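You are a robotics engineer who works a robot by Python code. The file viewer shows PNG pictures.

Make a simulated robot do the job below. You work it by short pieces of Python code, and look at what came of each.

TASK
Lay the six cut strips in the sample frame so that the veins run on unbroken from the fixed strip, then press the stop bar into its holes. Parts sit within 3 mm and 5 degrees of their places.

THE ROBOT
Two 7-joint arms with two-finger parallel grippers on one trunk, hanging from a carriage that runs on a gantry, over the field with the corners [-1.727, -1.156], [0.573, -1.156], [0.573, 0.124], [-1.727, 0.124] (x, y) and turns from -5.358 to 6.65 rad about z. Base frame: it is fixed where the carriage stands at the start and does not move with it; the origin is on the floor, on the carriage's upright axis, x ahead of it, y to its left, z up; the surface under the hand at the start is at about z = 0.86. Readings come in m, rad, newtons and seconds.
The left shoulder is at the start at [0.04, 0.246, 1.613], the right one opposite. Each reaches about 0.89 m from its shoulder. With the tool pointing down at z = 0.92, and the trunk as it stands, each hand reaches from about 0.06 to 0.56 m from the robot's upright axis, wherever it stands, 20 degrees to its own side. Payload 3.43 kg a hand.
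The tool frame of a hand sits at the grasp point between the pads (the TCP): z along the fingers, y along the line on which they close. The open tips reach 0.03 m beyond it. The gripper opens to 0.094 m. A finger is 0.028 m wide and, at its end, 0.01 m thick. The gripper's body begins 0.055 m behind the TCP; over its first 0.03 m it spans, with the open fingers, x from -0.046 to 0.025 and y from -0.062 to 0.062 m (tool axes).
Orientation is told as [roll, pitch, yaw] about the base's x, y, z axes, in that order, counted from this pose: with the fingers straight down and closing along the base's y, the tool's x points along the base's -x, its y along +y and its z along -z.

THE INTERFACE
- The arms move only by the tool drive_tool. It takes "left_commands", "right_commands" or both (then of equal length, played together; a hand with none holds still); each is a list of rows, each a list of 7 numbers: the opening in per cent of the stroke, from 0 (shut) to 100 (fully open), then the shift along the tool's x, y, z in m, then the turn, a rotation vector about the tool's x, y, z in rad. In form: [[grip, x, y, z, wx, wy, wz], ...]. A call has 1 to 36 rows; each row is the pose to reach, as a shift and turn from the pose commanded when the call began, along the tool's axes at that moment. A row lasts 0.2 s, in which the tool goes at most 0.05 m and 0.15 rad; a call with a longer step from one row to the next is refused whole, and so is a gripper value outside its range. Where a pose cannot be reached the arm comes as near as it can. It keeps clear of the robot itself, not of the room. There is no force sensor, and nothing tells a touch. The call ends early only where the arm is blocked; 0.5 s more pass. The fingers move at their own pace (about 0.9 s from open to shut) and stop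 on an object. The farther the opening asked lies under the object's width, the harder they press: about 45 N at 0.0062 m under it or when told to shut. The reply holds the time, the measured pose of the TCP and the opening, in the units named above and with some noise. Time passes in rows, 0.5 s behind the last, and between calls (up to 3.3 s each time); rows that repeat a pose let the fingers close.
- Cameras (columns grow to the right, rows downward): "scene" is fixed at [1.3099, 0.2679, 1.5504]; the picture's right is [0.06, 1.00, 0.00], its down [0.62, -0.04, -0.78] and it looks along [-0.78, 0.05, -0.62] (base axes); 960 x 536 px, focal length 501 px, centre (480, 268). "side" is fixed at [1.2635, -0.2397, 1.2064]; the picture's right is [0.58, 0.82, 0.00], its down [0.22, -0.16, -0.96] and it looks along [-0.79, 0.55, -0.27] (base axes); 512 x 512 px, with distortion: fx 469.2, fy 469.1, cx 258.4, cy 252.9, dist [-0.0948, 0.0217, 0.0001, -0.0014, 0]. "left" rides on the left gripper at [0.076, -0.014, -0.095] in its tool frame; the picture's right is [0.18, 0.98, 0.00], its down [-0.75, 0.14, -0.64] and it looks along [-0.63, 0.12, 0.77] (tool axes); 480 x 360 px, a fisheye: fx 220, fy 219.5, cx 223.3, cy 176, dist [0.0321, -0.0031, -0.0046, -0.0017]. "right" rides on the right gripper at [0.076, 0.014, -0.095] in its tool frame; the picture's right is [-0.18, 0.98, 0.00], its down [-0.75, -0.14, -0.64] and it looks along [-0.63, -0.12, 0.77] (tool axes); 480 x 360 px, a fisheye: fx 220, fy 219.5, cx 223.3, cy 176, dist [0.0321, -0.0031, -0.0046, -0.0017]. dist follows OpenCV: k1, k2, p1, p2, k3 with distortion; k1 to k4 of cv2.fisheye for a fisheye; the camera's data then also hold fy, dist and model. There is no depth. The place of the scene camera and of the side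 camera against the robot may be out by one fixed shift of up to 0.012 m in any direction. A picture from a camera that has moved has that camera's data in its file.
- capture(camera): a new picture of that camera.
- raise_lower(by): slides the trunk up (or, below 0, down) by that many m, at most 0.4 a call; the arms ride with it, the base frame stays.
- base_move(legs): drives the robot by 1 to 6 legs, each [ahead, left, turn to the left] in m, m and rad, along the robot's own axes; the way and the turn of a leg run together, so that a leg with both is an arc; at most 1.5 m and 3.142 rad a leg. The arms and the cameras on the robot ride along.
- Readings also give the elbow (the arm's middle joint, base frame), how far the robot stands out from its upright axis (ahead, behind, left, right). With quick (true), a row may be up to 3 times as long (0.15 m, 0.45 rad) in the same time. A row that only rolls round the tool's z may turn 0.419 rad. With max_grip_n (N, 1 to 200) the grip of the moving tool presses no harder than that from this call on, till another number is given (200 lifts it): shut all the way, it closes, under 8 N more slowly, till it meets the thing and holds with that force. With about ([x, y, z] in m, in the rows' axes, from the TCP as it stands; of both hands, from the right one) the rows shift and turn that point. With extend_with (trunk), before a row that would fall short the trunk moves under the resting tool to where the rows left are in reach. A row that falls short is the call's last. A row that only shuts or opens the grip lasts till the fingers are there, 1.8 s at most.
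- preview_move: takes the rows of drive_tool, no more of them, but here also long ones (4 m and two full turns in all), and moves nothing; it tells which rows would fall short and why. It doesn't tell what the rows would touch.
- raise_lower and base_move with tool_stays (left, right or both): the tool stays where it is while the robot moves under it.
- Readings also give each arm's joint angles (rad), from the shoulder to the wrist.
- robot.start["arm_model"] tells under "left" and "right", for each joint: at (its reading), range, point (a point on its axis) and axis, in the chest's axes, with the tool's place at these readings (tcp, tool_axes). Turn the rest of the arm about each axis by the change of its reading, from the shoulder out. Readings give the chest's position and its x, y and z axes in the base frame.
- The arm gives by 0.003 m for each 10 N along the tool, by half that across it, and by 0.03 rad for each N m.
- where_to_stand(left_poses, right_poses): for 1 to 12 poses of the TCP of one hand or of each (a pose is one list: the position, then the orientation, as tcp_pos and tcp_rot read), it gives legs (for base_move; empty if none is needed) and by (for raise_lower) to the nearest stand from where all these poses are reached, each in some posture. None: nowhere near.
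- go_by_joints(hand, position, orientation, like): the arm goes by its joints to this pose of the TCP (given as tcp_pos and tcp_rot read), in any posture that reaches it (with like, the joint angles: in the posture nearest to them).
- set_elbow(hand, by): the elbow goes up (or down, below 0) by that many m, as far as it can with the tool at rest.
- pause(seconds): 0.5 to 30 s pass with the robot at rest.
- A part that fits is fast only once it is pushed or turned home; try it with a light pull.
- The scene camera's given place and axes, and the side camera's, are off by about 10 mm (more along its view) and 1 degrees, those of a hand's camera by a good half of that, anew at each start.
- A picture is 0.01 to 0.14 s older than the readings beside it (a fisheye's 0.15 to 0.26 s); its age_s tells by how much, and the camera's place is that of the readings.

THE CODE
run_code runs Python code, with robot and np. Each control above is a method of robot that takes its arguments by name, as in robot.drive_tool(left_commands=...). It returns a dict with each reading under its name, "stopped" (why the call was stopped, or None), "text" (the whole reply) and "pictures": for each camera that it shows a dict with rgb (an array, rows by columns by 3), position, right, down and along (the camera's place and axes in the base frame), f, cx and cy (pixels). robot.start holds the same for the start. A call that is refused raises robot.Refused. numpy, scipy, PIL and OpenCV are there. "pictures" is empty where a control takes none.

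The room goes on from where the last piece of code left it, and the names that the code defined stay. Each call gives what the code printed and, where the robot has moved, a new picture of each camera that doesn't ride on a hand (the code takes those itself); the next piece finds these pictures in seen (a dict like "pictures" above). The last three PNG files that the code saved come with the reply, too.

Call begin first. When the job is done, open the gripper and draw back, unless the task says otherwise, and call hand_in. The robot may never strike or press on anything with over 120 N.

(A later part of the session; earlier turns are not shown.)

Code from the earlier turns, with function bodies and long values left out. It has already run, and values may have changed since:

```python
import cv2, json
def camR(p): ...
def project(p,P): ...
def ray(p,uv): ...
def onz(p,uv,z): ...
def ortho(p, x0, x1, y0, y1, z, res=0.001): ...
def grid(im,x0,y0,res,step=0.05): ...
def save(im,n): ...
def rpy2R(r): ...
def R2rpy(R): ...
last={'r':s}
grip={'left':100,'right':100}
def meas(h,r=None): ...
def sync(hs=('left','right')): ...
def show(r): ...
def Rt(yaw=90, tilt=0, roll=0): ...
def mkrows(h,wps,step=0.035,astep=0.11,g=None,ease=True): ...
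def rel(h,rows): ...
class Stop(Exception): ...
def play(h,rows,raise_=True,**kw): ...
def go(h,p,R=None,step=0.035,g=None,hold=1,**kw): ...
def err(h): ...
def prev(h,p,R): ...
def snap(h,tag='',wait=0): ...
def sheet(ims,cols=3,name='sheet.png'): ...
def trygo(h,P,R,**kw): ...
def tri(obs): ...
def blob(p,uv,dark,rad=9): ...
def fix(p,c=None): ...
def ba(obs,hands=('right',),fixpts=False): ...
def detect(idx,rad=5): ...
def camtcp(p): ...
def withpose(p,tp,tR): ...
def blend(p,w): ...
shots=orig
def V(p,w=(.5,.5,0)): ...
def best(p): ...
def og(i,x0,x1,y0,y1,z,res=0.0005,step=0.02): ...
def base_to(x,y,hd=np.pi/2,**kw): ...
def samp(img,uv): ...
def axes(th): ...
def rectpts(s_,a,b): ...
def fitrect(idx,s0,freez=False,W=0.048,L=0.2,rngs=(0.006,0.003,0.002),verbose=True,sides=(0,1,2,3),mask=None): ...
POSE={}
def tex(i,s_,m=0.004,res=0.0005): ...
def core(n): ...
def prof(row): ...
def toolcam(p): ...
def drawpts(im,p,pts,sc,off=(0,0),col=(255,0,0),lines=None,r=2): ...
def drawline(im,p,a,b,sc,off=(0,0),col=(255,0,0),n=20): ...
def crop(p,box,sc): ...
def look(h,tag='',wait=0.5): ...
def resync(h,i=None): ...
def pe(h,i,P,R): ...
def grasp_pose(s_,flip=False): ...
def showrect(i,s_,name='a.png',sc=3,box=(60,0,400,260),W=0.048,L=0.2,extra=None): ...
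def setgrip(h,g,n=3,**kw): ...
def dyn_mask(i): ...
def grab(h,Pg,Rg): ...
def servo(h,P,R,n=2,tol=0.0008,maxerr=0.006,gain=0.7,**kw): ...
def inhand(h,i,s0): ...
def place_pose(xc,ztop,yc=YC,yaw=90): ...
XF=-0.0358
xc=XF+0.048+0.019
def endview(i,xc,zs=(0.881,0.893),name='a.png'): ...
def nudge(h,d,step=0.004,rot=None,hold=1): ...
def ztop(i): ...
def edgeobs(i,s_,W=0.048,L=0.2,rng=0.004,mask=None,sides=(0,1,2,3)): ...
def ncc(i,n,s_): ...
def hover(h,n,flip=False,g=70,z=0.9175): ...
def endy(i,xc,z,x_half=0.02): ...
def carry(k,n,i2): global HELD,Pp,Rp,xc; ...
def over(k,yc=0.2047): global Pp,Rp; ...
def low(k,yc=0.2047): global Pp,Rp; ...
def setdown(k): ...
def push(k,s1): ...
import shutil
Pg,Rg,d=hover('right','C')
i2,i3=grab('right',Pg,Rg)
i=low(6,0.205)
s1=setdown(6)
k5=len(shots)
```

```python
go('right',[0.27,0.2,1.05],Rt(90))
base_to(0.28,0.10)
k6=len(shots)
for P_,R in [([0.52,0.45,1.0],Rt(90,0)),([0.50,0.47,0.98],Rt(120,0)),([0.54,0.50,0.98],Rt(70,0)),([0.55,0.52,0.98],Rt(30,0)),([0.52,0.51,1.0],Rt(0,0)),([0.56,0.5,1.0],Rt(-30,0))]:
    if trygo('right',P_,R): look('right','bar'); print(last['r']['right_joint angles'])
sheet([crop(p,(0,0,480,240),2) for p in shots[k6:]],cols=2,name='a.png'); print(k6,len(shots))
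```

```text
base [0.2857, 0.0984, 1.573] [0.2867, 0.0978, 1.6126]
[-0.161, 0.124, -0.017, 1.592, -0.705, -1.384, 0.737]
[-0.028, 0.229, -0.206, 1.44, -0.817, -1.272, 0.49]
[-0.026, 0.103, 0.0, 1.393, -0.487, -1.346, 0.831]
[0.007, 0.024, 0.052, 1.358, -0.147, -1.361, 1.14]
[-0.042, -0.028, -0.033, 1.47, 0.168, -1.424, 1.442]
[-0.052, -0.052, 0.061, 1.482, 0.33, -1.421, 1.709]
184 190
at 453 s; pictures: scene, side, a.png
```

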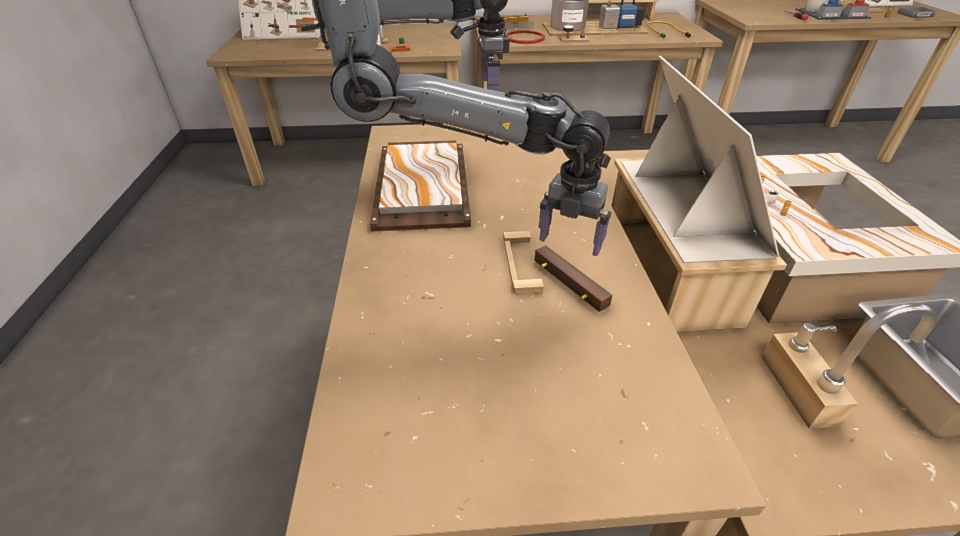

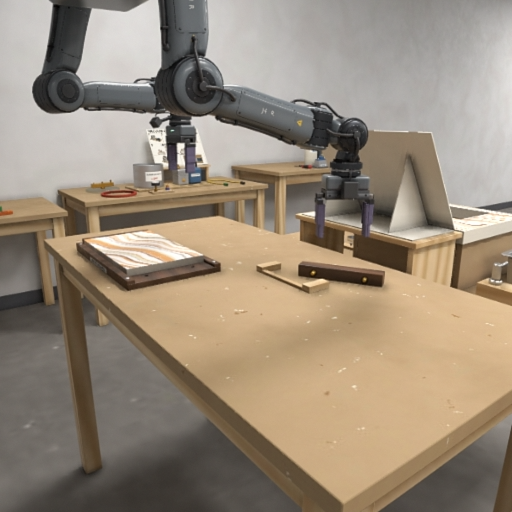

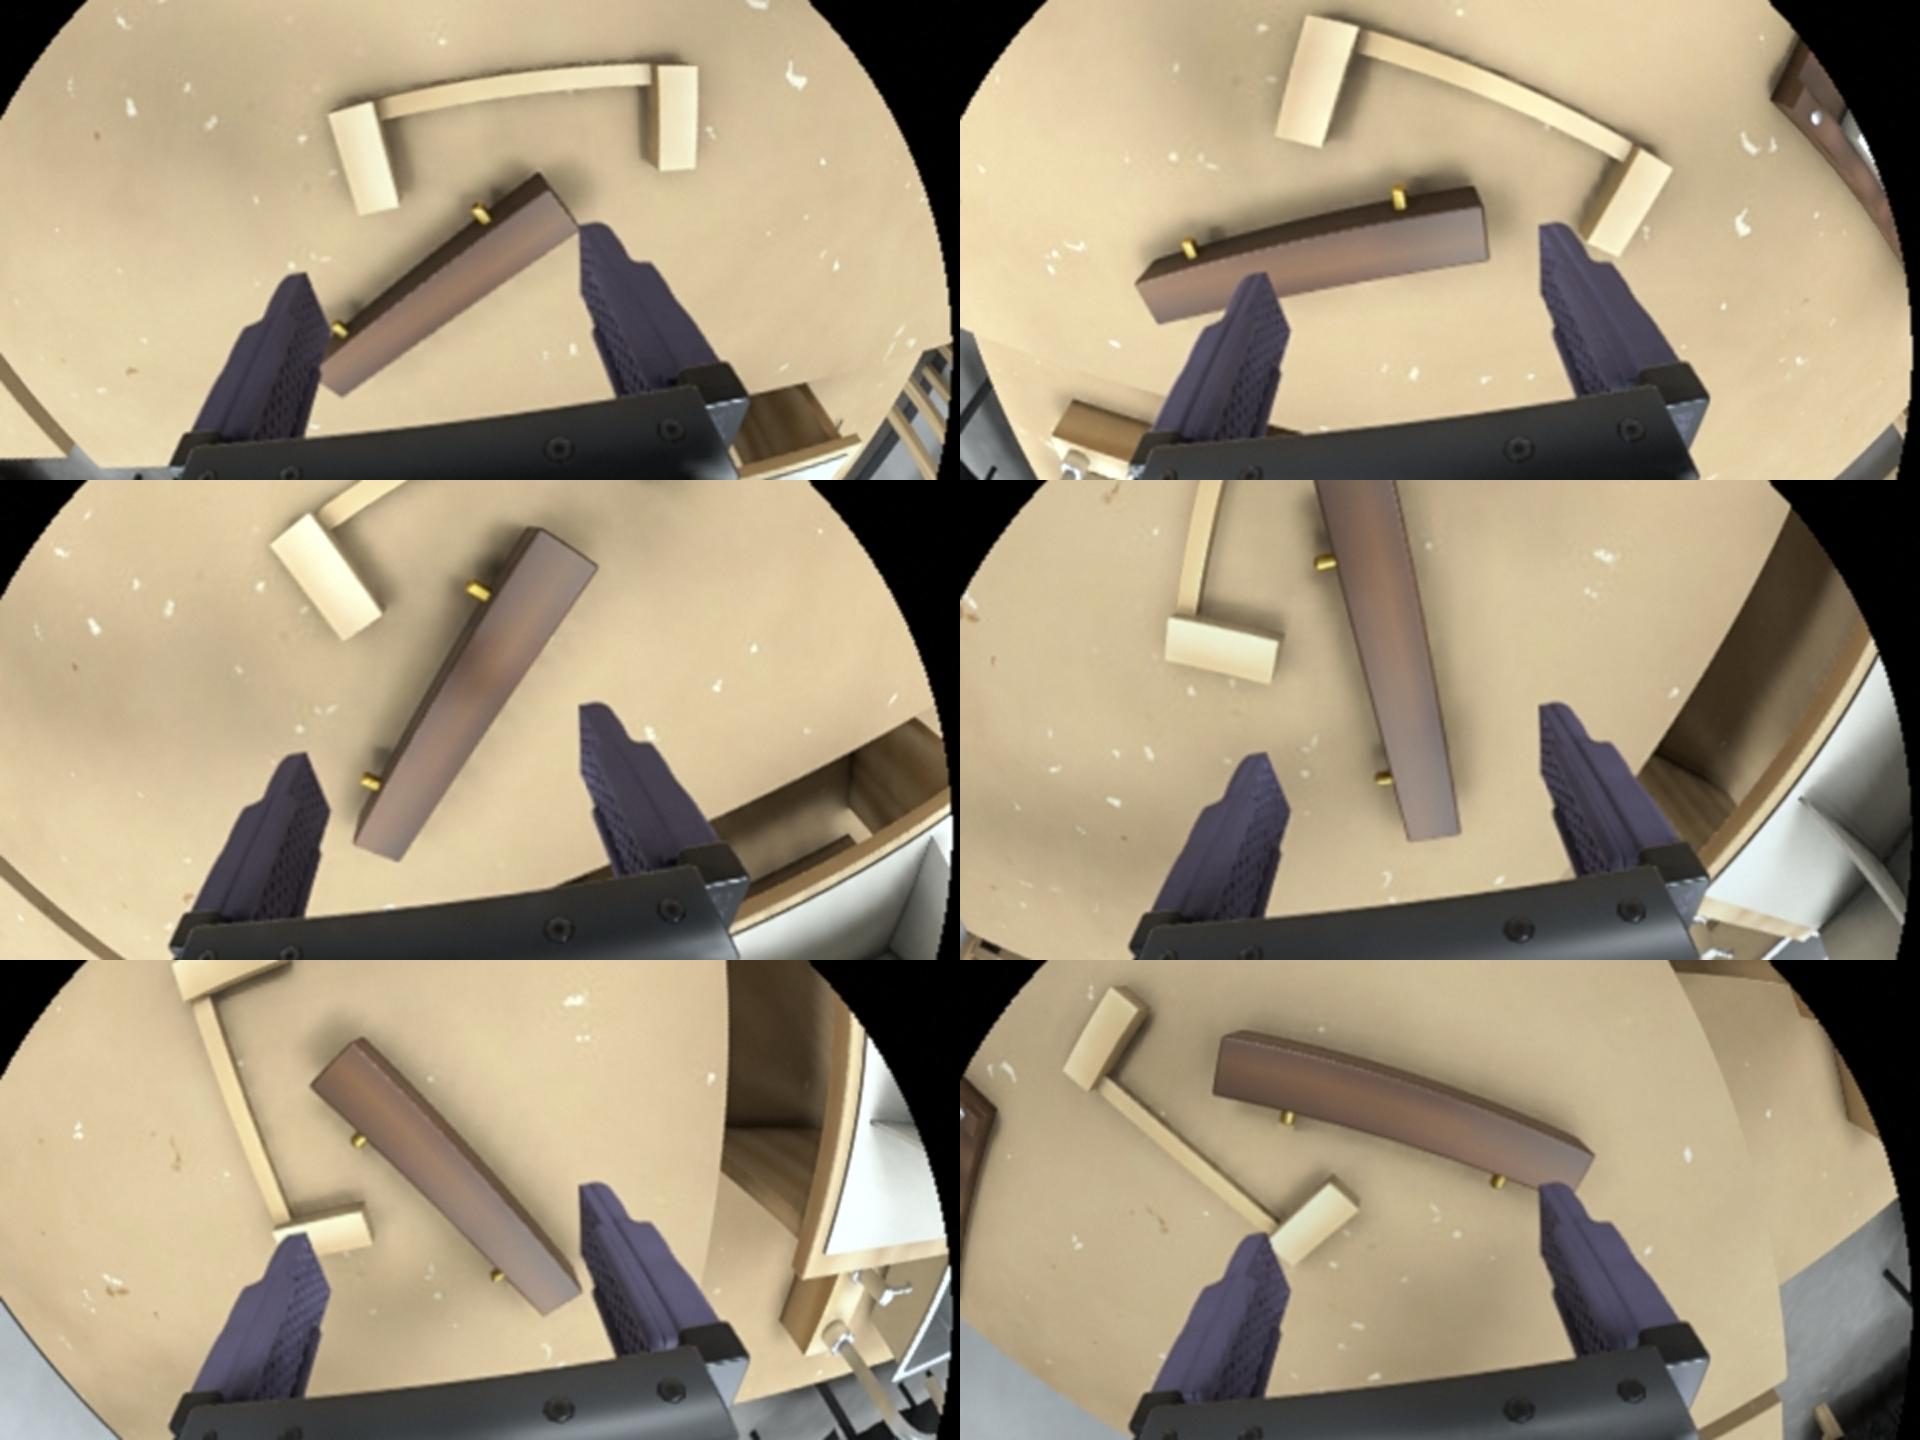

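```python
def sh(i,X,Y):
    k=i-184; return (V(i),((X-960*(k%2)+0.5)/2-0.5,(Y-480*(k//2)+0.5)/2-0.5))
Q={'ap':[(184,553,190),(185,1482,207),(186,542,528),(188,311,1084),(189,1213,1093)],
'aq':[(184,579,229),(185,1489,259),(186,598,566),(188,353,1042),(189,1224,1037)],
'bp':[(185,1136,283),(186,355,845),(187,1408,840),(188,544,1316)],
'bq':[(184,342,397),(185,1159,323),(186,399,861),(187,1460,833),(188,581,1292),(189,1594,1155)],
'ap0':[(184,539,173),(185,1474,187),(186,527,527)],
'p1':[(184,481,213),(185,1400,198),(186,479,592),(187,1324,563)],'p2':[(184,340,329),(185,1190,248),(186,370,782),(187,1383,778)]}
QP={}
for n,l in Q.items():
    ob=[sh(*a) for a in l]; QP[n]=tri(ob); print(n,np.round(QP[n],4),np.round([np.linalg.norm(project(p,QP[n])-uv) for p,uv in ob],1))
u=(QP['bp']+QP['bq']-QP['ap']-QP['aq'])/2; print('L',np.linalg.norm(u),'yaw',np.degrees(np.arctan2(u[1],u[0])),'W',np.linalg.norm(QP['ap']-QP['aq']),np.linalg.norm(QP['bp']-QP['bq']))
c=np.mean([QP[k] for k in('ap','aq','bp','bq')],0); u/=np.linalg.norm(u); n=np.array([u[1],-u[0],0]); print(c)
for k in ('p1','p2','ap0'): print(k,(QP[k]-c)@u,(QP[k]-c)@n,QP[k][2])
print('table',onz(*sh(185,1158,259),0.86),onz(*sh(185,1474,187),0.86),onz(*sh(184,539,173),0.86))
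sheet([cv2.resize(shots[185]['rgb'][80:170,80:280],None,fx=6,fy=6,interpolation=cv2.INTER_CUBIC),cv2.resize(shots[186]['rgb'][10:100,160:360],None,fx=6,fy=6,interpolation=cv2.INTER_CUBIC)],cols=1,name='a.png')
```

```text
ap [0.4659 0.4536 0.8891] [1.2 0.8 0.8 0.2 1. ]
aq [0.4515 0.4787 0.8881] [0.1 0.4 1.  0.2 1.1]
bp [0.6346 0.5522 0.8892] [0.5 0.8 0.6 0.2]
bq [0.6204 0.5784 0.8881] [0.2 0.3 0.6 0.4 0.7 0.3]
ap0 [0.4673 0.4524 0.8639] [0.4 0.5 0.3]
p1 [0.5029 0.4665 0.8777] [0.9 0.5 1.  0.5]
p2 [0.6052 0.5267 0.878 ] [0.1 0.5 0.3 0.3]
L 0.19578492088266788 yaw 30.441536194694965 W 0.02893984536368102 0.029825688682873414
[0.54307251 0.51573209 0.88863585]
p1 -0.05958565759580894 0.02207607330355301 0.8777060679432509
p2 0.059072703663139395 0.02203243468127488 0.8779692467168759
ap0 -0.09740086980629271 0.016184835785916726 0.8639062801894072
table [[0.63458586 0.55232392 0.86      ]] [[0.46637786 0.45402962 0.86      ]] [[0.46643788 0.4533966  0.86      ]]
at 453 s; pictures: a.png
```

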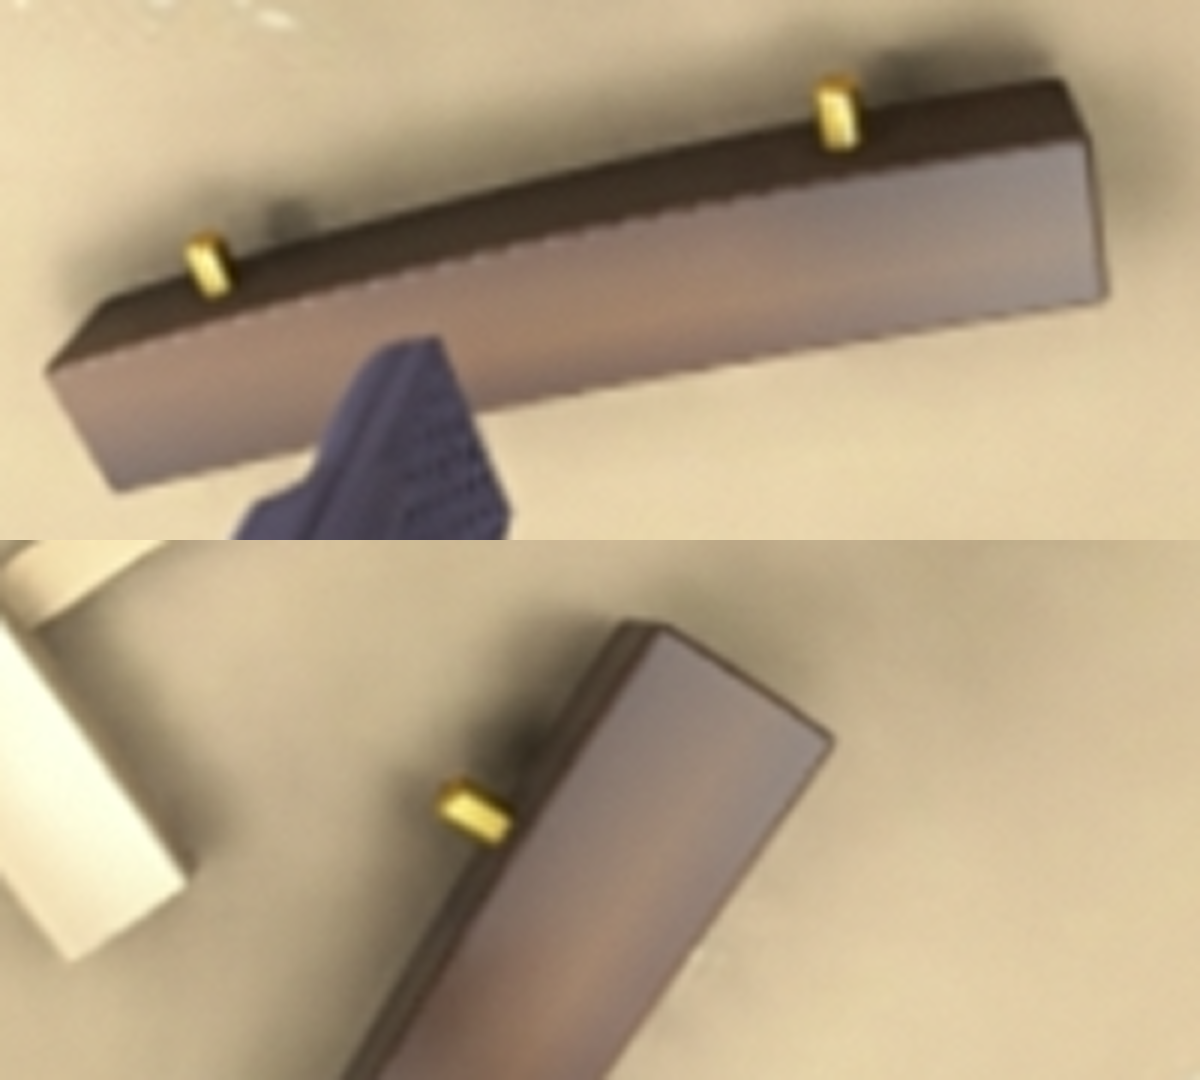

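```python
bu=u.copy(); bu[2]=0; bu/=np.linalg.norm(bu); bn=np.array([bu[1],-bu[0],0]); bc=np.array([c[0],c[1],0.875])
byaw=np.degrees(np.arctan2(bu[1],bu[0]))
# bar frame: X along a->b, Z = pin direction, Y = Z x X
def barframe(u_,n_): return np.array([u_,np.cross(n_,u_),n_]).T
BAR=(bc,barframe(bu,bn))
def drawbar(i,B,sc=3,box=(60,0,400,260),p=None,pinoff=0.0,col=(255,0,0)):
    p=p or V(i); im=crop(p,box,sc); c_,R_=B; T=lambda x,y,z: c_+R_@np.array([x,y,z])
    hx,hy,hz=0.098,0.015,0.015
    for a in(-1,1):
        for b in(-1,1):
            drawline(im,p,T(-hx,a*hy,b*hz),T(hx,a*hy,b*hz),sc,box[:2],col)
            drawline(im,p,T(a*hx,-hy,b*hz),T(a*hx,hy,b*hz),sc,box[:2],col)
            drawline(im,p,T(a*hx,b*hy,-hz),T(a*hx,b*hy,hz),sc,box[:2],col)
        drawline(im,p,T(a*0.06,pinoff,hz),T(a*0.06,pinoff,hz+0.012),sc,box[:2],(0,0,255))
    return im
Pb=bc-0.037*bu; Pb[2]=0.8955; Rb=Rt(byaw)
go('right',Pb+[0,0,0.09],Rb,g=60)
i=servo('right',Pb+[0,0,0.06],Rb,n=1); im1=drawbar(i,BAR)
save(im1,'a.png')
Rh=np.array([[0,-1,0],[0,0,1],[-1,0,0]],float).T
print(np.linalg.det(Rh),np.allclose(Rh,Rt(90,0,-90)),np.allclose(Rh,Rt(90,0,90)))
```

```text
servo 1 (array([-0.7,  1. , -1.1]), array([-0.17,  0.12,  0.16]))
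1.0 True False
at 458 s; pictures: scene, side, a.png
```

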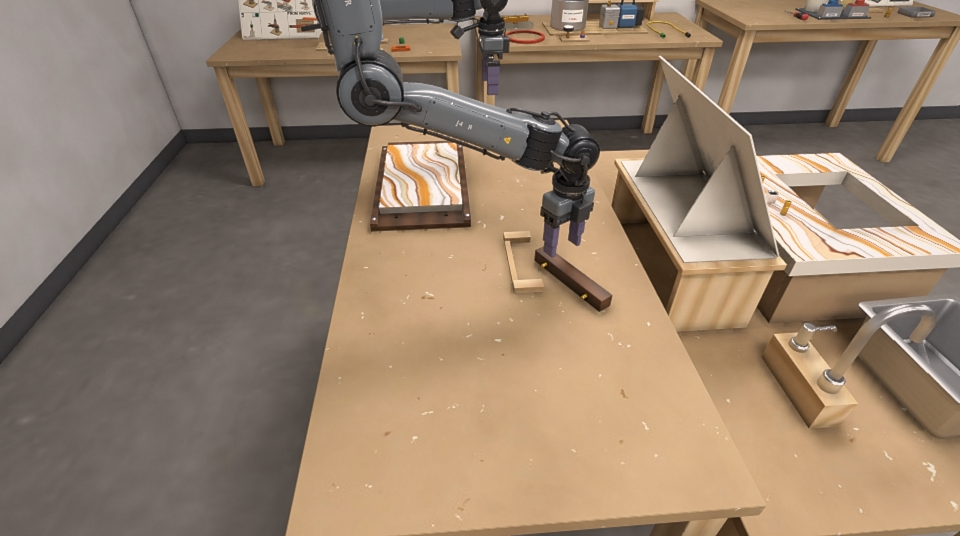

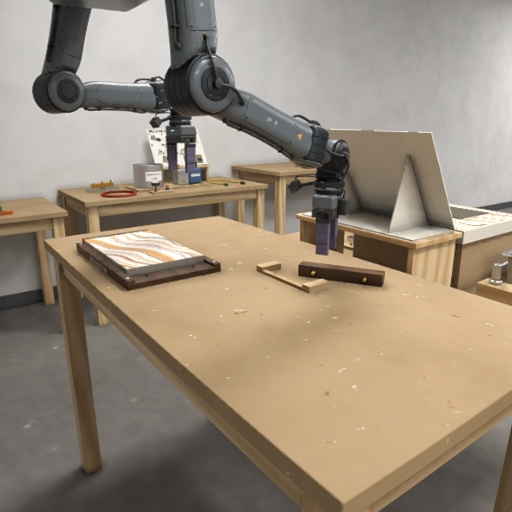

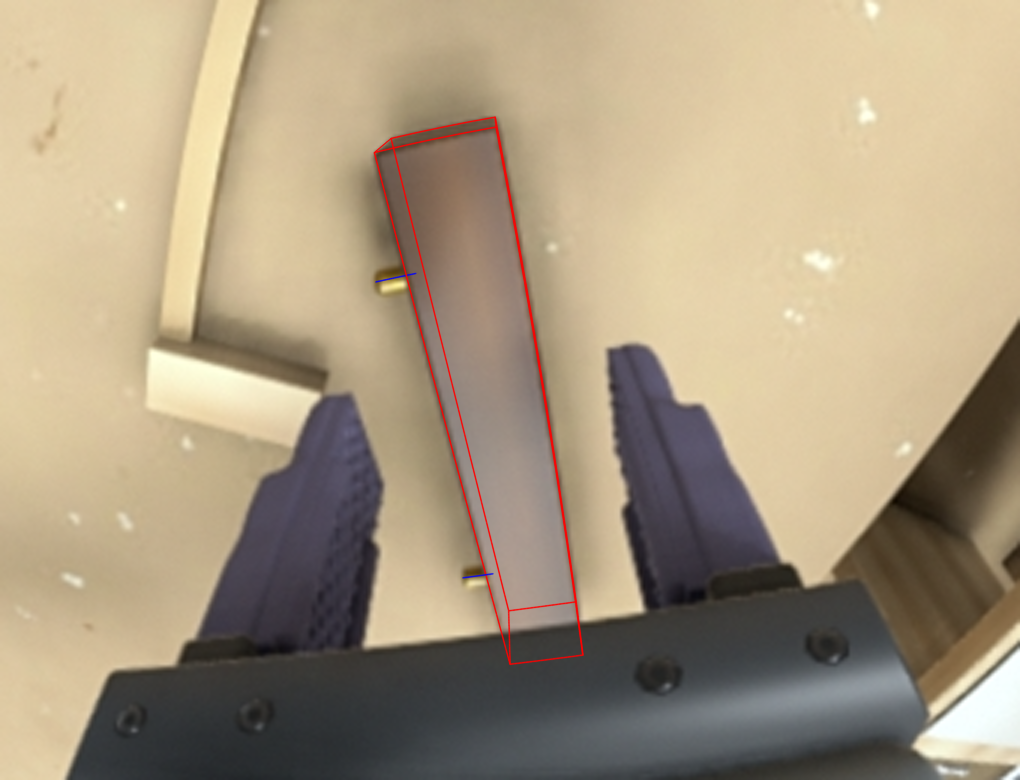

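```python
Pb=bc-0.035*bu; Pb[2]=0.8955
i=servo('right',[Pb[0],Pb[1],0.927],Rb,n=1,step=0.015); im1=drawbar(i,BAR,sc=2)
def bar_dark(i):
    A_,B_=np.meshgrid(np.linspace(-0.09,0.02,30),np.array([-0.011,0,0.011]),indexing='ij')
    P=bc+A_[...,None]*bu+B_[...,None]*bn+[0,0,0.015]; v=samp(shots[i]['rgb'],project(V(i),P))[...,1]; return (v<150).mean()
print(bar_dark(i)); assert bar_dark(i)>0.9
go('right',[Pb[0],Pb[1],0.912],Rb,step=0.008); i=look('right'); e=pe('right',i,np.array([Pb[0],Pb[1],0.912]),Rb); print(e,bar_dark(i)); assert np.abs(e[0]).max()<3.5 and bar_dark(i)>0.9
go('right',Pb,Rb,step=0.008); i=look('right'); print(pe('right',i,Pb,Rb))
setgrip('right',0,n=5); ig=look('right'); print(last['r']['right_width'],pe('right',ig,Pb,Rb)); im2=drawbar(ig,BAR,sc=2)
go('right',Pb+[0,0,0.02],Rb,step=0.01,hold=0); go('right',Pb+[0,0,0.13],Rb,step=0.03); i=look('right')
tp,tR=best(shots[ig]); BR=(tR.T@(BAR[0]-tp),tR.T@BAR[1]); print(BR)
def held(h,i,B): tp,tR=best(shots[i]); return (tp+tR@B[0],tR@B[1])
sheet([im1,im2,drawbar(i,held('right',i,BR),sc=2)],cols=2,name='a.png')
```

```text
servo 1 (array([ 0.8, -0.5, -0.5]), array([ 0.34,  0.12, -0.35]))
0.9888888888888889
(array([ 0.7, -0.8,  1.2]), array([ 0.31,  0.1 , -0.36])) 1.0
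(array([-0.7,  0.2,  0.5]), array([ 0.35,  0.12, -0.37]))
0.0313 (array([-0.6,  0.1,  0.6]), array([ 0.32,  0.1 , -0.36]))
(array([-0.03546513, -0.00030615,  0.02110019]), array([[-0.99997906, -0.00120993, -0.00635708],
       [ 0.00635008,  0.0057007 , -0.99996359],
       [ 0.00124612, -0.99998302, -0.00569289]]))
at 467 s; pictures: scene, side, a.png
```

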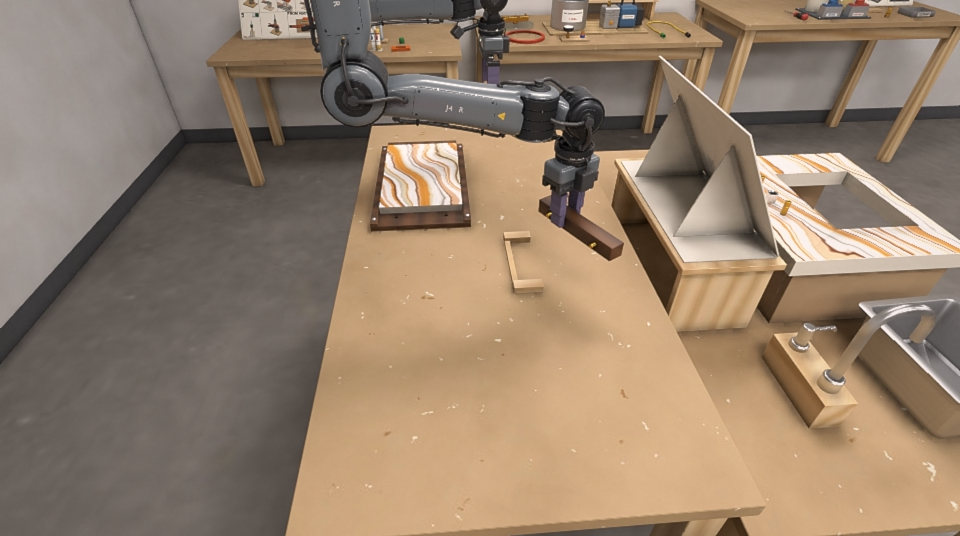

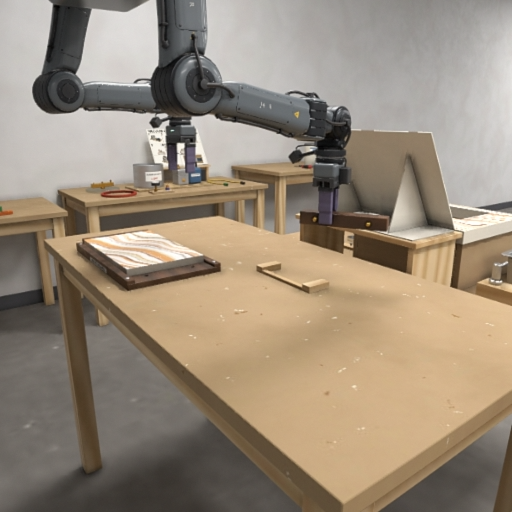

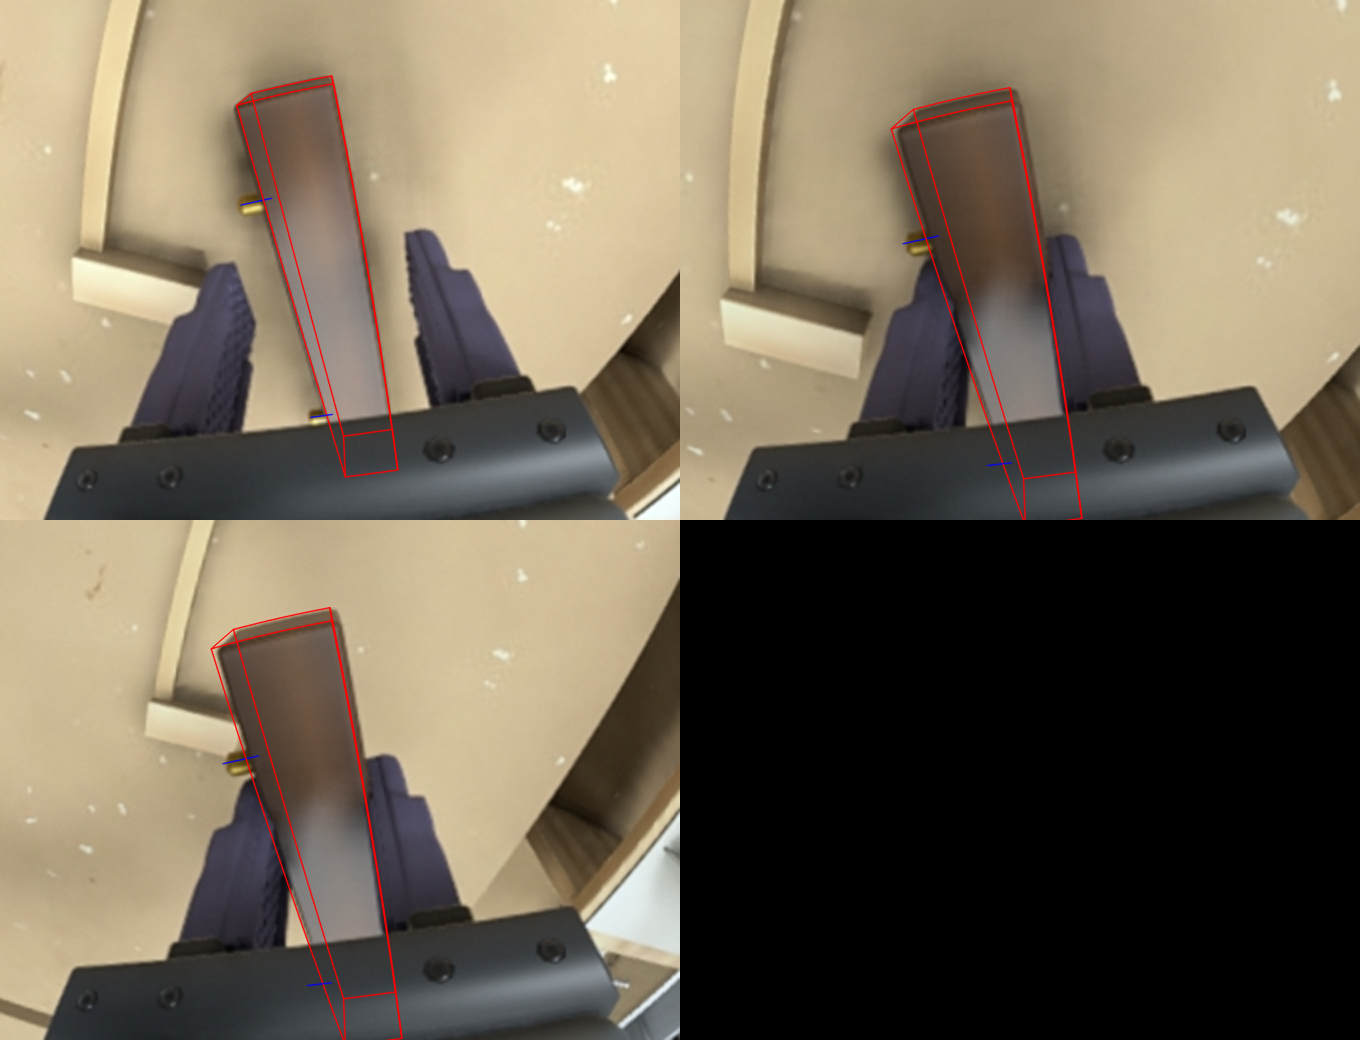

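```python
go('right',[0.54,0.42,1.06],Rt(90))
base_to(0.38,-0.12)
print(meas('left'),meas('right')[0])
for P_ in ([0.42,0.22,1.08],[0.42,0.28,1.08],[0.36,0.22,1.08],[0.42,0.22,1.15]):
    print(P_,prev('right',P_,Rh))
print(last['r']['right_joint angles'])
```

```text
base [0.3792, -0.1284, 1.561] [0.3788, -0.1299, 1.6119]
(array([0.0824, 0.171 , 1.1009]), array([[ 3.01988395e-02, -9.99543525e-01, -8.78747795e-04],
       [-9.99535907e-01, -3.01950679e-02, -4.02836203e-03],
       [ 3.99998933e-03,  9.99991833e-04, -9.99991500e-01]])) [0.6355 0.1902 1.0599]
[0.42, 0.22, 1.08] right hand would fall short: row 1 (row 1: the arm would meet the robot's body; short by 0.171 m and 1.239 rad; another posture of the arm reaches the last pose; with extend_with the robot looks for a place from which the rows are in reach)
[0.42, 0.28, 1.08] right hand would fall short: row 1 (row 1: the arm would meet the robot's body; short by 0.183 m and 1.239 rad; another posture of the arm reaches the last pose; with extend_with the robot looks for a place from which the rows are in reach)
[0.36, 0.22, 1.08] right hand would fall short: row 1 (row 1: the arm would meet the robot's body; short by 0.217 m and 1.239 rad; another posture of the arm reaches the last pose; with extend_with the robot looks for a place from which the rows are in reach)
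[0.42, 0.22, 1.15] right hand would fall short: row 1 (row 1: the arm would meet the robot's body; short by 0.143 m and 0.942 rad; another posture of the arm reaches the last pose; with extend_with the robot looks for a place from which the rows are in reach)
[-0.291, -0.061, 0.192, 1.874, -0.653, -1.574, 0.461]
at 473 s; pictures: scene, side
```

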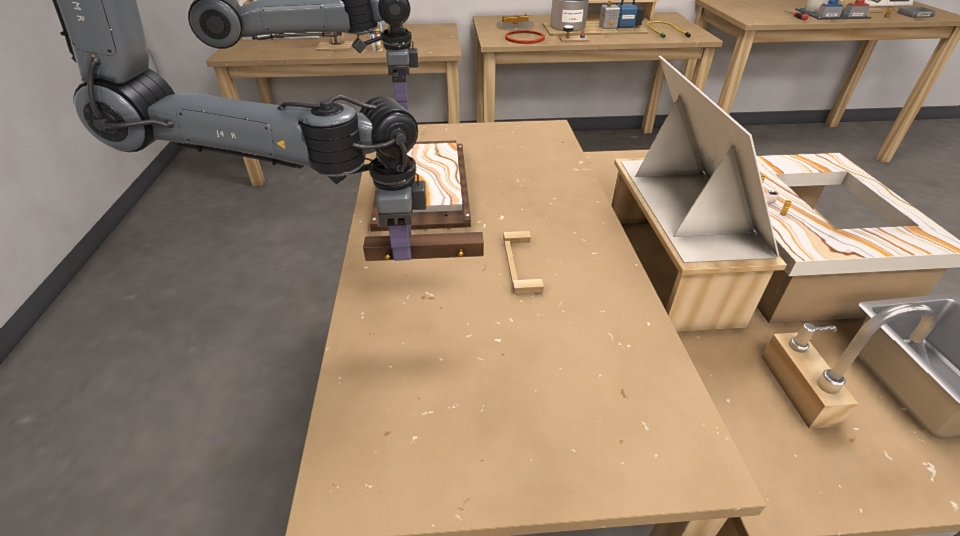

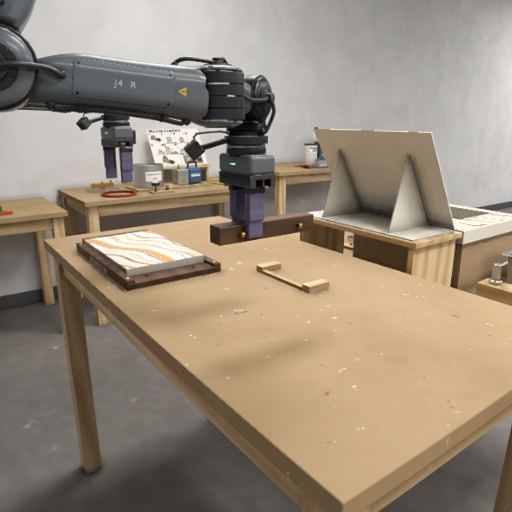

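```python
def prevs(h,wps):
    rows=[(grip[h],np.array(p,float),R) for p,R in wps]
    return robot.preview_move(**{h+'_commands':rel(h,rows)})['text']
for yaw in (0,20,35,50):
    for P_ in ([0.48,0.33,1.10],[0.45,0.30,1.14]):
        print(yaw,P_,prevs('right',[([0.6,0.25,1.08],Rt(yaw)),(P_,Rt(yaw,0,-90))])[:200])
```

```text
0 [0.48, 0.33, 1.1] every row is in reach
0 [0.45, 0.3, 1.14] every row is in reach
20 [0.48, 0.33, 1.1] every row is in reach
20 [0.45, 0.3, 1.14] every row is in reach
35 [0.48, 0.33, 1.1] every row is in reach
35 [0.45, 0.3, 1.14] every row is in reach
50 [0.48, 0.33, 1.1] every row is in reach
50 [0.45, 0.3, 1.14] right hand would fall short: row 2 (row 2: the arm would meet the robot's body; short by 0.148 m and 1.396 rad; another posture of the arm reaches the last pose; with extend_with the robot looks for a
at 473 s; pictures: scene, side
```

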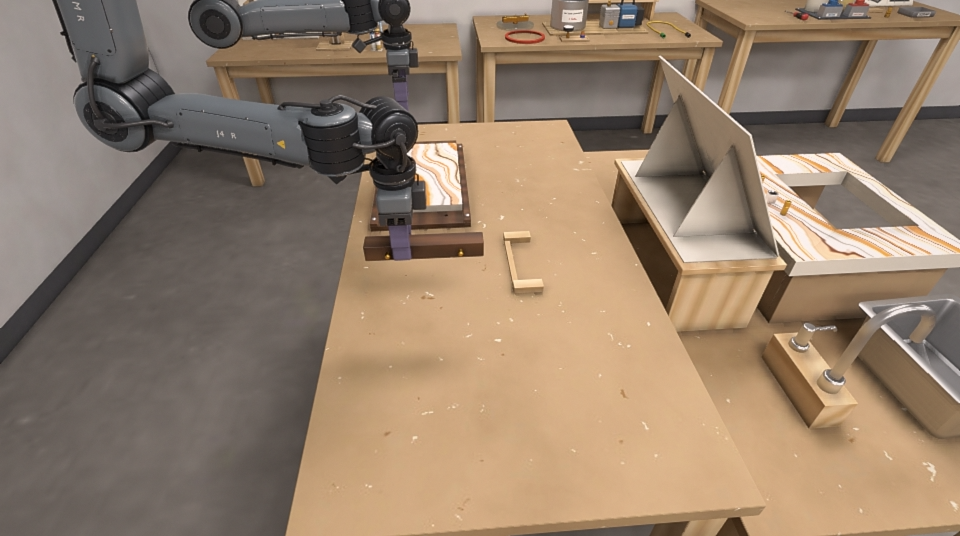

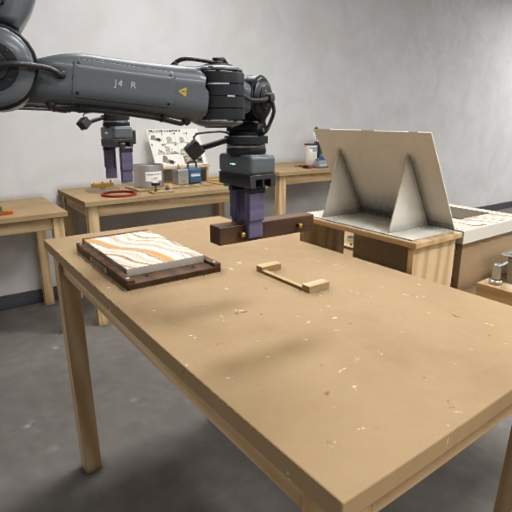

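```python
PH=np.array([0.43,0.30,1.06]); RH=Rt(30,0,-90)
t=prevs('right',[([0.58,0.25,1.08],Rt(30)),(PH,RH)]); print(t); assert 'every row' in t
go('right',[0.58,0.25,1.08],Rt(30),hold=0); go('right',PH,RH,hold=2)
ir=servo('right',PH,RH,n=1); print(last['r']['right_joint angles'],last['r']['right_width'],last['r']['right_elbow'])
BR=(np.array([-0.0355,0,0.021]),np.array([[-1,0,0],[0,0,-1],[0,-1,0.]]))
BW=held('right',ir,BR); print(BW)
bu2=BW[1][:,0]; bn2=np.cross([0,0,1],bu2)
for d,side,z,tilt in [(0.22,0,0.0,0),(0.2,0.0,-0.05,-10),(0.2,0.1,-0.05,0)]:
    P_=BW[0]-d*bu2+side*bn2+[0,0,z]; print(P_,prev('left',P_,Rt(30,tilt)))
save(drawbar(ir,BW,sc=2,box=(0,0,480,300)),'a.png')
```

```text
every row is in reach
servo 1 (array([-0.5, -0.5,  0.6]), array([ 0.22, -0.02,  0.09]))
[-0.222, -0.077, -0.068, 1.196, -0.545, 0.482, 1.196] 0.0312 [0.5983, -0.1339, 1.2748]
(array([0.44967254, 0.33544516, 1.06071996]), array([[ 8.65223437e-01,  5.01386407e-01,  2.71984628e-04],
       [ 5.01381872e-01, -8.65217683e-01,  3.81837860e-03],
       [ 2.14980904e-03, -3.16738250e-03, -9.99992673e-01]]))
[0.25932339 0.22514114 1.060247  ] every row is in reach
[0.27662786 0.23516878 1.01029   ] every row is in reach
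[0.22648967 0.32169112 1.01029   ] every row is in reach
at 481 s; pictures: scene, side, a.png
```

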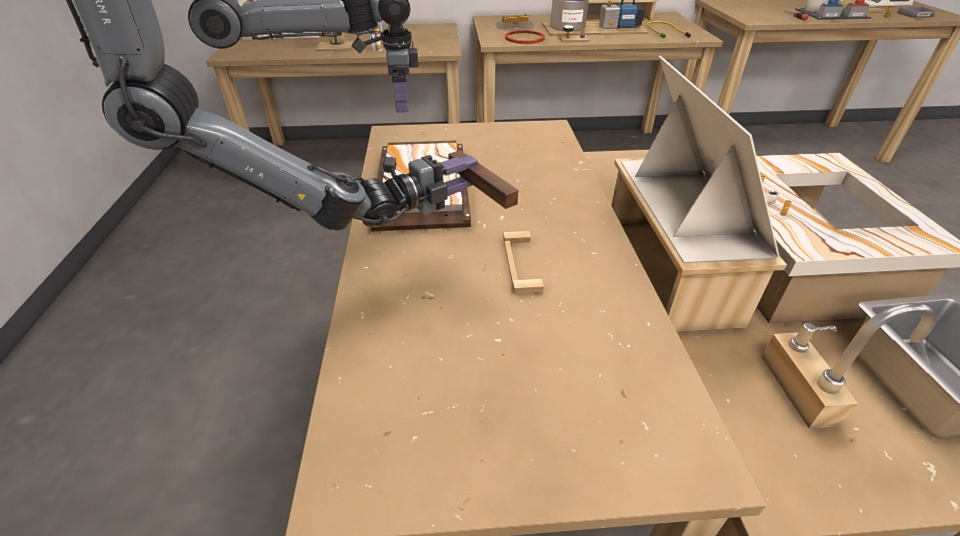

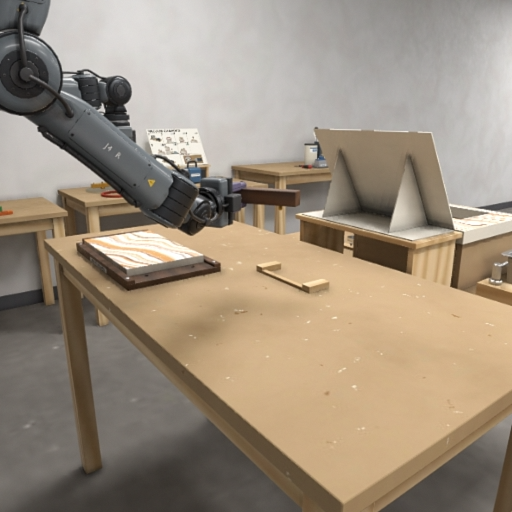

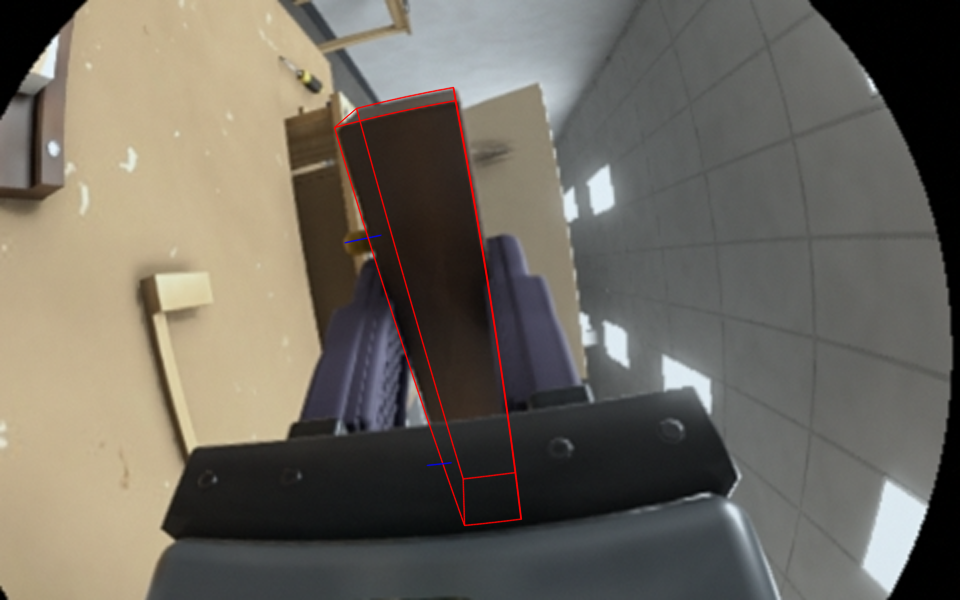

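```python
def drawbar(i,B,sc=3,box=(60,0,400,260),p=None,pinoff=0.0,col=(255,0,0),hy=0.015,hz=0.016,im=None):
    p=p or V(i); im=crop(p,box,sc) if im is None else im; c_,R_=B; T=lambda x,y,z: c_+R_@np.array([x,y,z]); hx=0.098
    for a in(-1,1):
        for b in(-1,1):
            drawline(im,p,T(-hx,a*hy,b*hz),T(hx,a*hy,b*hz),sc,box[:2],col)
            drawline(im,p,T(a*hx,-hy,b*hz),T(a*hx,hy,b*hz),sc,box[:2],col)
            drawline(im,p,T(a*hx,b*hy,-hz),T(a*hx,b*hy,hz),sc,box[:2],col)
        drawline(im,p,T(a*0.06,pinoff,hz),T(a*0.06,pinoff,hz+0.012),sc,box[:2],(0,0,255))
    return im
yawb=np.degrees(np.arctan2(bu2[1],bu2[0])); RL=Rt(yawb)
PL=BW[0]+0.003*bu2+[0,0,0.016+0.030-0.0115]; print(PL,yawb)
t=prevs('left',[([0.2,0.25,1.17],RL),(PL+[0,0,0.07],RL)]); print(t); assert 'every row' in t
go('left',[0.2,0.25,1.17],RL,g=58,hold=0); il=servo('left',PL+[0,0,0.07],RL,n=1)
ir=look('right',wait=0); print(pe('right',ir,PH,RH)); BW=held('right',ir,BR)
print(prev('left',PL,RL), last['r']['left_joint angles'])
save(drawbar(il,BW,sc=3,box=(60,0,400,280)),'a.png')
```

```text
[0.45226821 0.3369493  1.09522641] 30.091542837600375
left hand would fall short: row 2 (row 2: the arm would meet the robot's body; short by 0.023 m and 0.0 rad; another posture of the arm reaches the last pose; with extend_with the robot looks for a place from which the rows are in reach)
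Traceback (most recent call last):
  File "code52", line 13, in <module>
    t=prevs('left',[([0.2,0.25,1.17],RL),(PL+[0,0,0.07],RL)]); print(t); assert 'every row' in t
                                                                                ^^^^^^^^^^^^^^^^
AssertionError
at 481 s; pictures: scene, side
```

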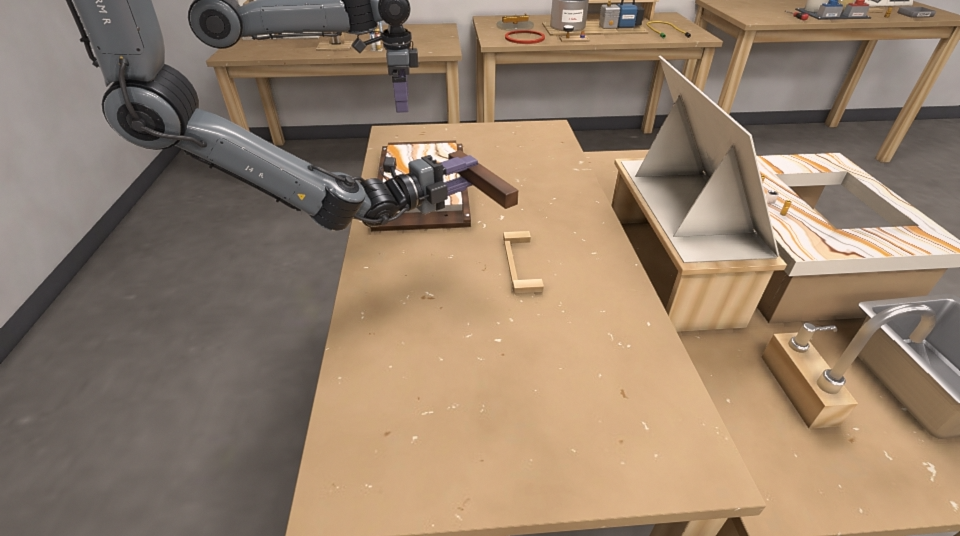

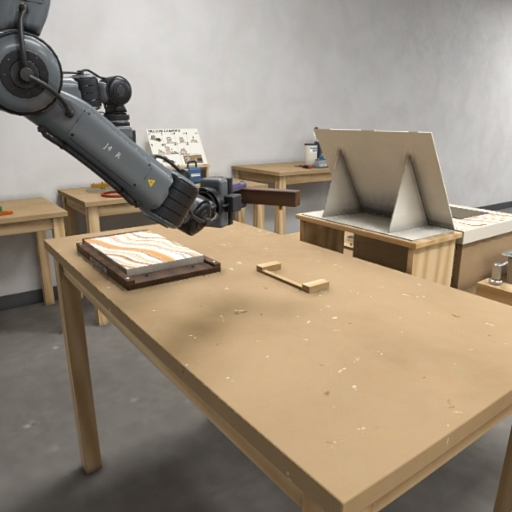

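```python
print(prevs('left',[([0.2,0.25,1.14],RL),(PL+[0,0,0.04],RL),(PL,RL)]))
RL2=Rt(yawb+180)
print(prevs('left',[([0.2,0.3,1.15],Rt(150)),([0.3,0.38,1.16],RL2),(PL+[0,0,0.06],RL2),(PL,RL2)]))
print(last['r']['left_joint angles'])
```

```text
left hand would fall short: row 2, 3 (row 2: the arm would meet the robot's body; short by 0.056 m and 0.0 rad; another posture of the arm reaches the last pose; with extend_with the robot looks for a place from which the rows are in reach)
left hand would fall short: row 3, 4 (row 3: the arm would meet the robot's body; short by 0.045 m and 0.0 rad; another posture of the arm reaches the last pose; with extend_with the robot looks for a place from which the rows are in reach)
[-0.372, -0.093, 0.211, 2.051, -0.098, -1.672, -0.098]
at 481 s; pictures: scene, side
```

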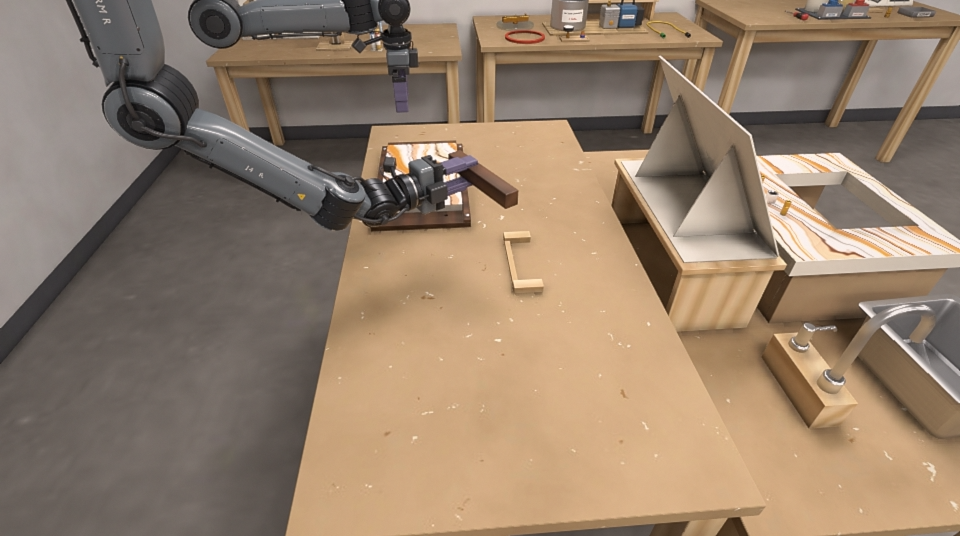

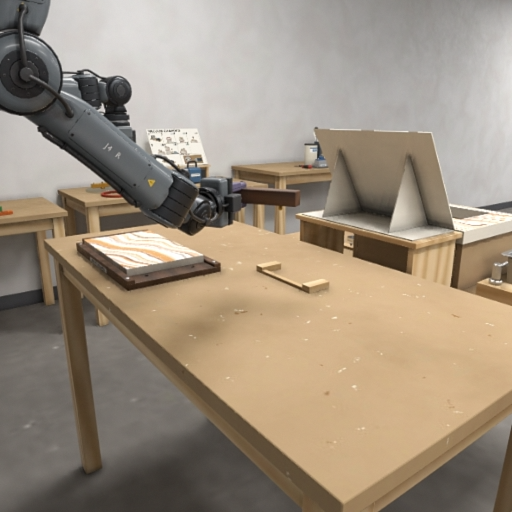

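```python
setgrip('left',52,n=3); print(last['r']['left_width']); sync(['left'])
for off in (0,0.01,0.02,0.03,0.04):
    P_=PL+off*bu2
    print(off,prevs('left',[([0.2,0.3,1.2],RL),(P_+[0,0,0.11],RL),(P_+[0,0,0.04],RL),(P_,RL)])[:150])
    print(off,'flip',prevs('left',[([0.2,0.3,1.2],Rt(150)),([0.3,0.38,1.2],RL2),(P_+[0,0,0.11],RL2),(P_+[0,0,0.04],RL2),(P_,RL2)])[:150])
```

```text
0.0493
0 left hand would fall short: row 1, 2, 3, 4 (row 1: the arm would meet the robot's body; short by 0.141 m and 0.768 rad; another posture of the arm rea
0 flip left hand would fall short: row 4, 5 (row 4: the arm would meet the robot's body; short by 0.069 m and 0.0 rad; another posture of the arm reaches the
0.01 left hand would fall short: row 1, 2, 3, 4 (row 1: the arm would meet the robot's body; short by 0.141 m and 0.768 rad; another posture of the arm rea
0.01 flip left hand would fall short: row 4, 5 (row 4: the arm would meet the robot's body; short by 0.07 m and 0.0 rad; another posture of the arm reaches the 
0.02 left hand would fall short: row 1, 2, 3, 4 (row 1: the arm would meet the robot's body; short by 0.141 m and 0.768 rad; another posture of the arm rea
0.02 flip left hand would fall short: row 3, 4, 5 (row 3: the arm would meet the robot's body; short by 0.027 m and 0.0 rad; another posture of the arm reaches 
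0.03 left hand would fall short: row 1, 2, 3, 4 (row 1: the arm would meet the robot's body; short by 0.141 m and 0.768 rad; another posture of the arm rea
0.03 flip left hand would fall short: row 3, 4, 5 (row 3: the arm would meet the robot's body; short by 0.037 m and 0.0 rad; another posture of the arm reaches 
0.04 left hand would fall short: row 1, 2, 3, 4 (row 1: the arm would meet the robot's body; short by 0.141 m and 0.768 rad; another posture of the arm rea
0.04 flip left hand would fall short: row 3, 4, 5 (row 3: the arm would meet the robot's body; short by 0.052 m and 0.0 rad; another posture of the arm reaches
at 483 s; pictures: scene, side
```

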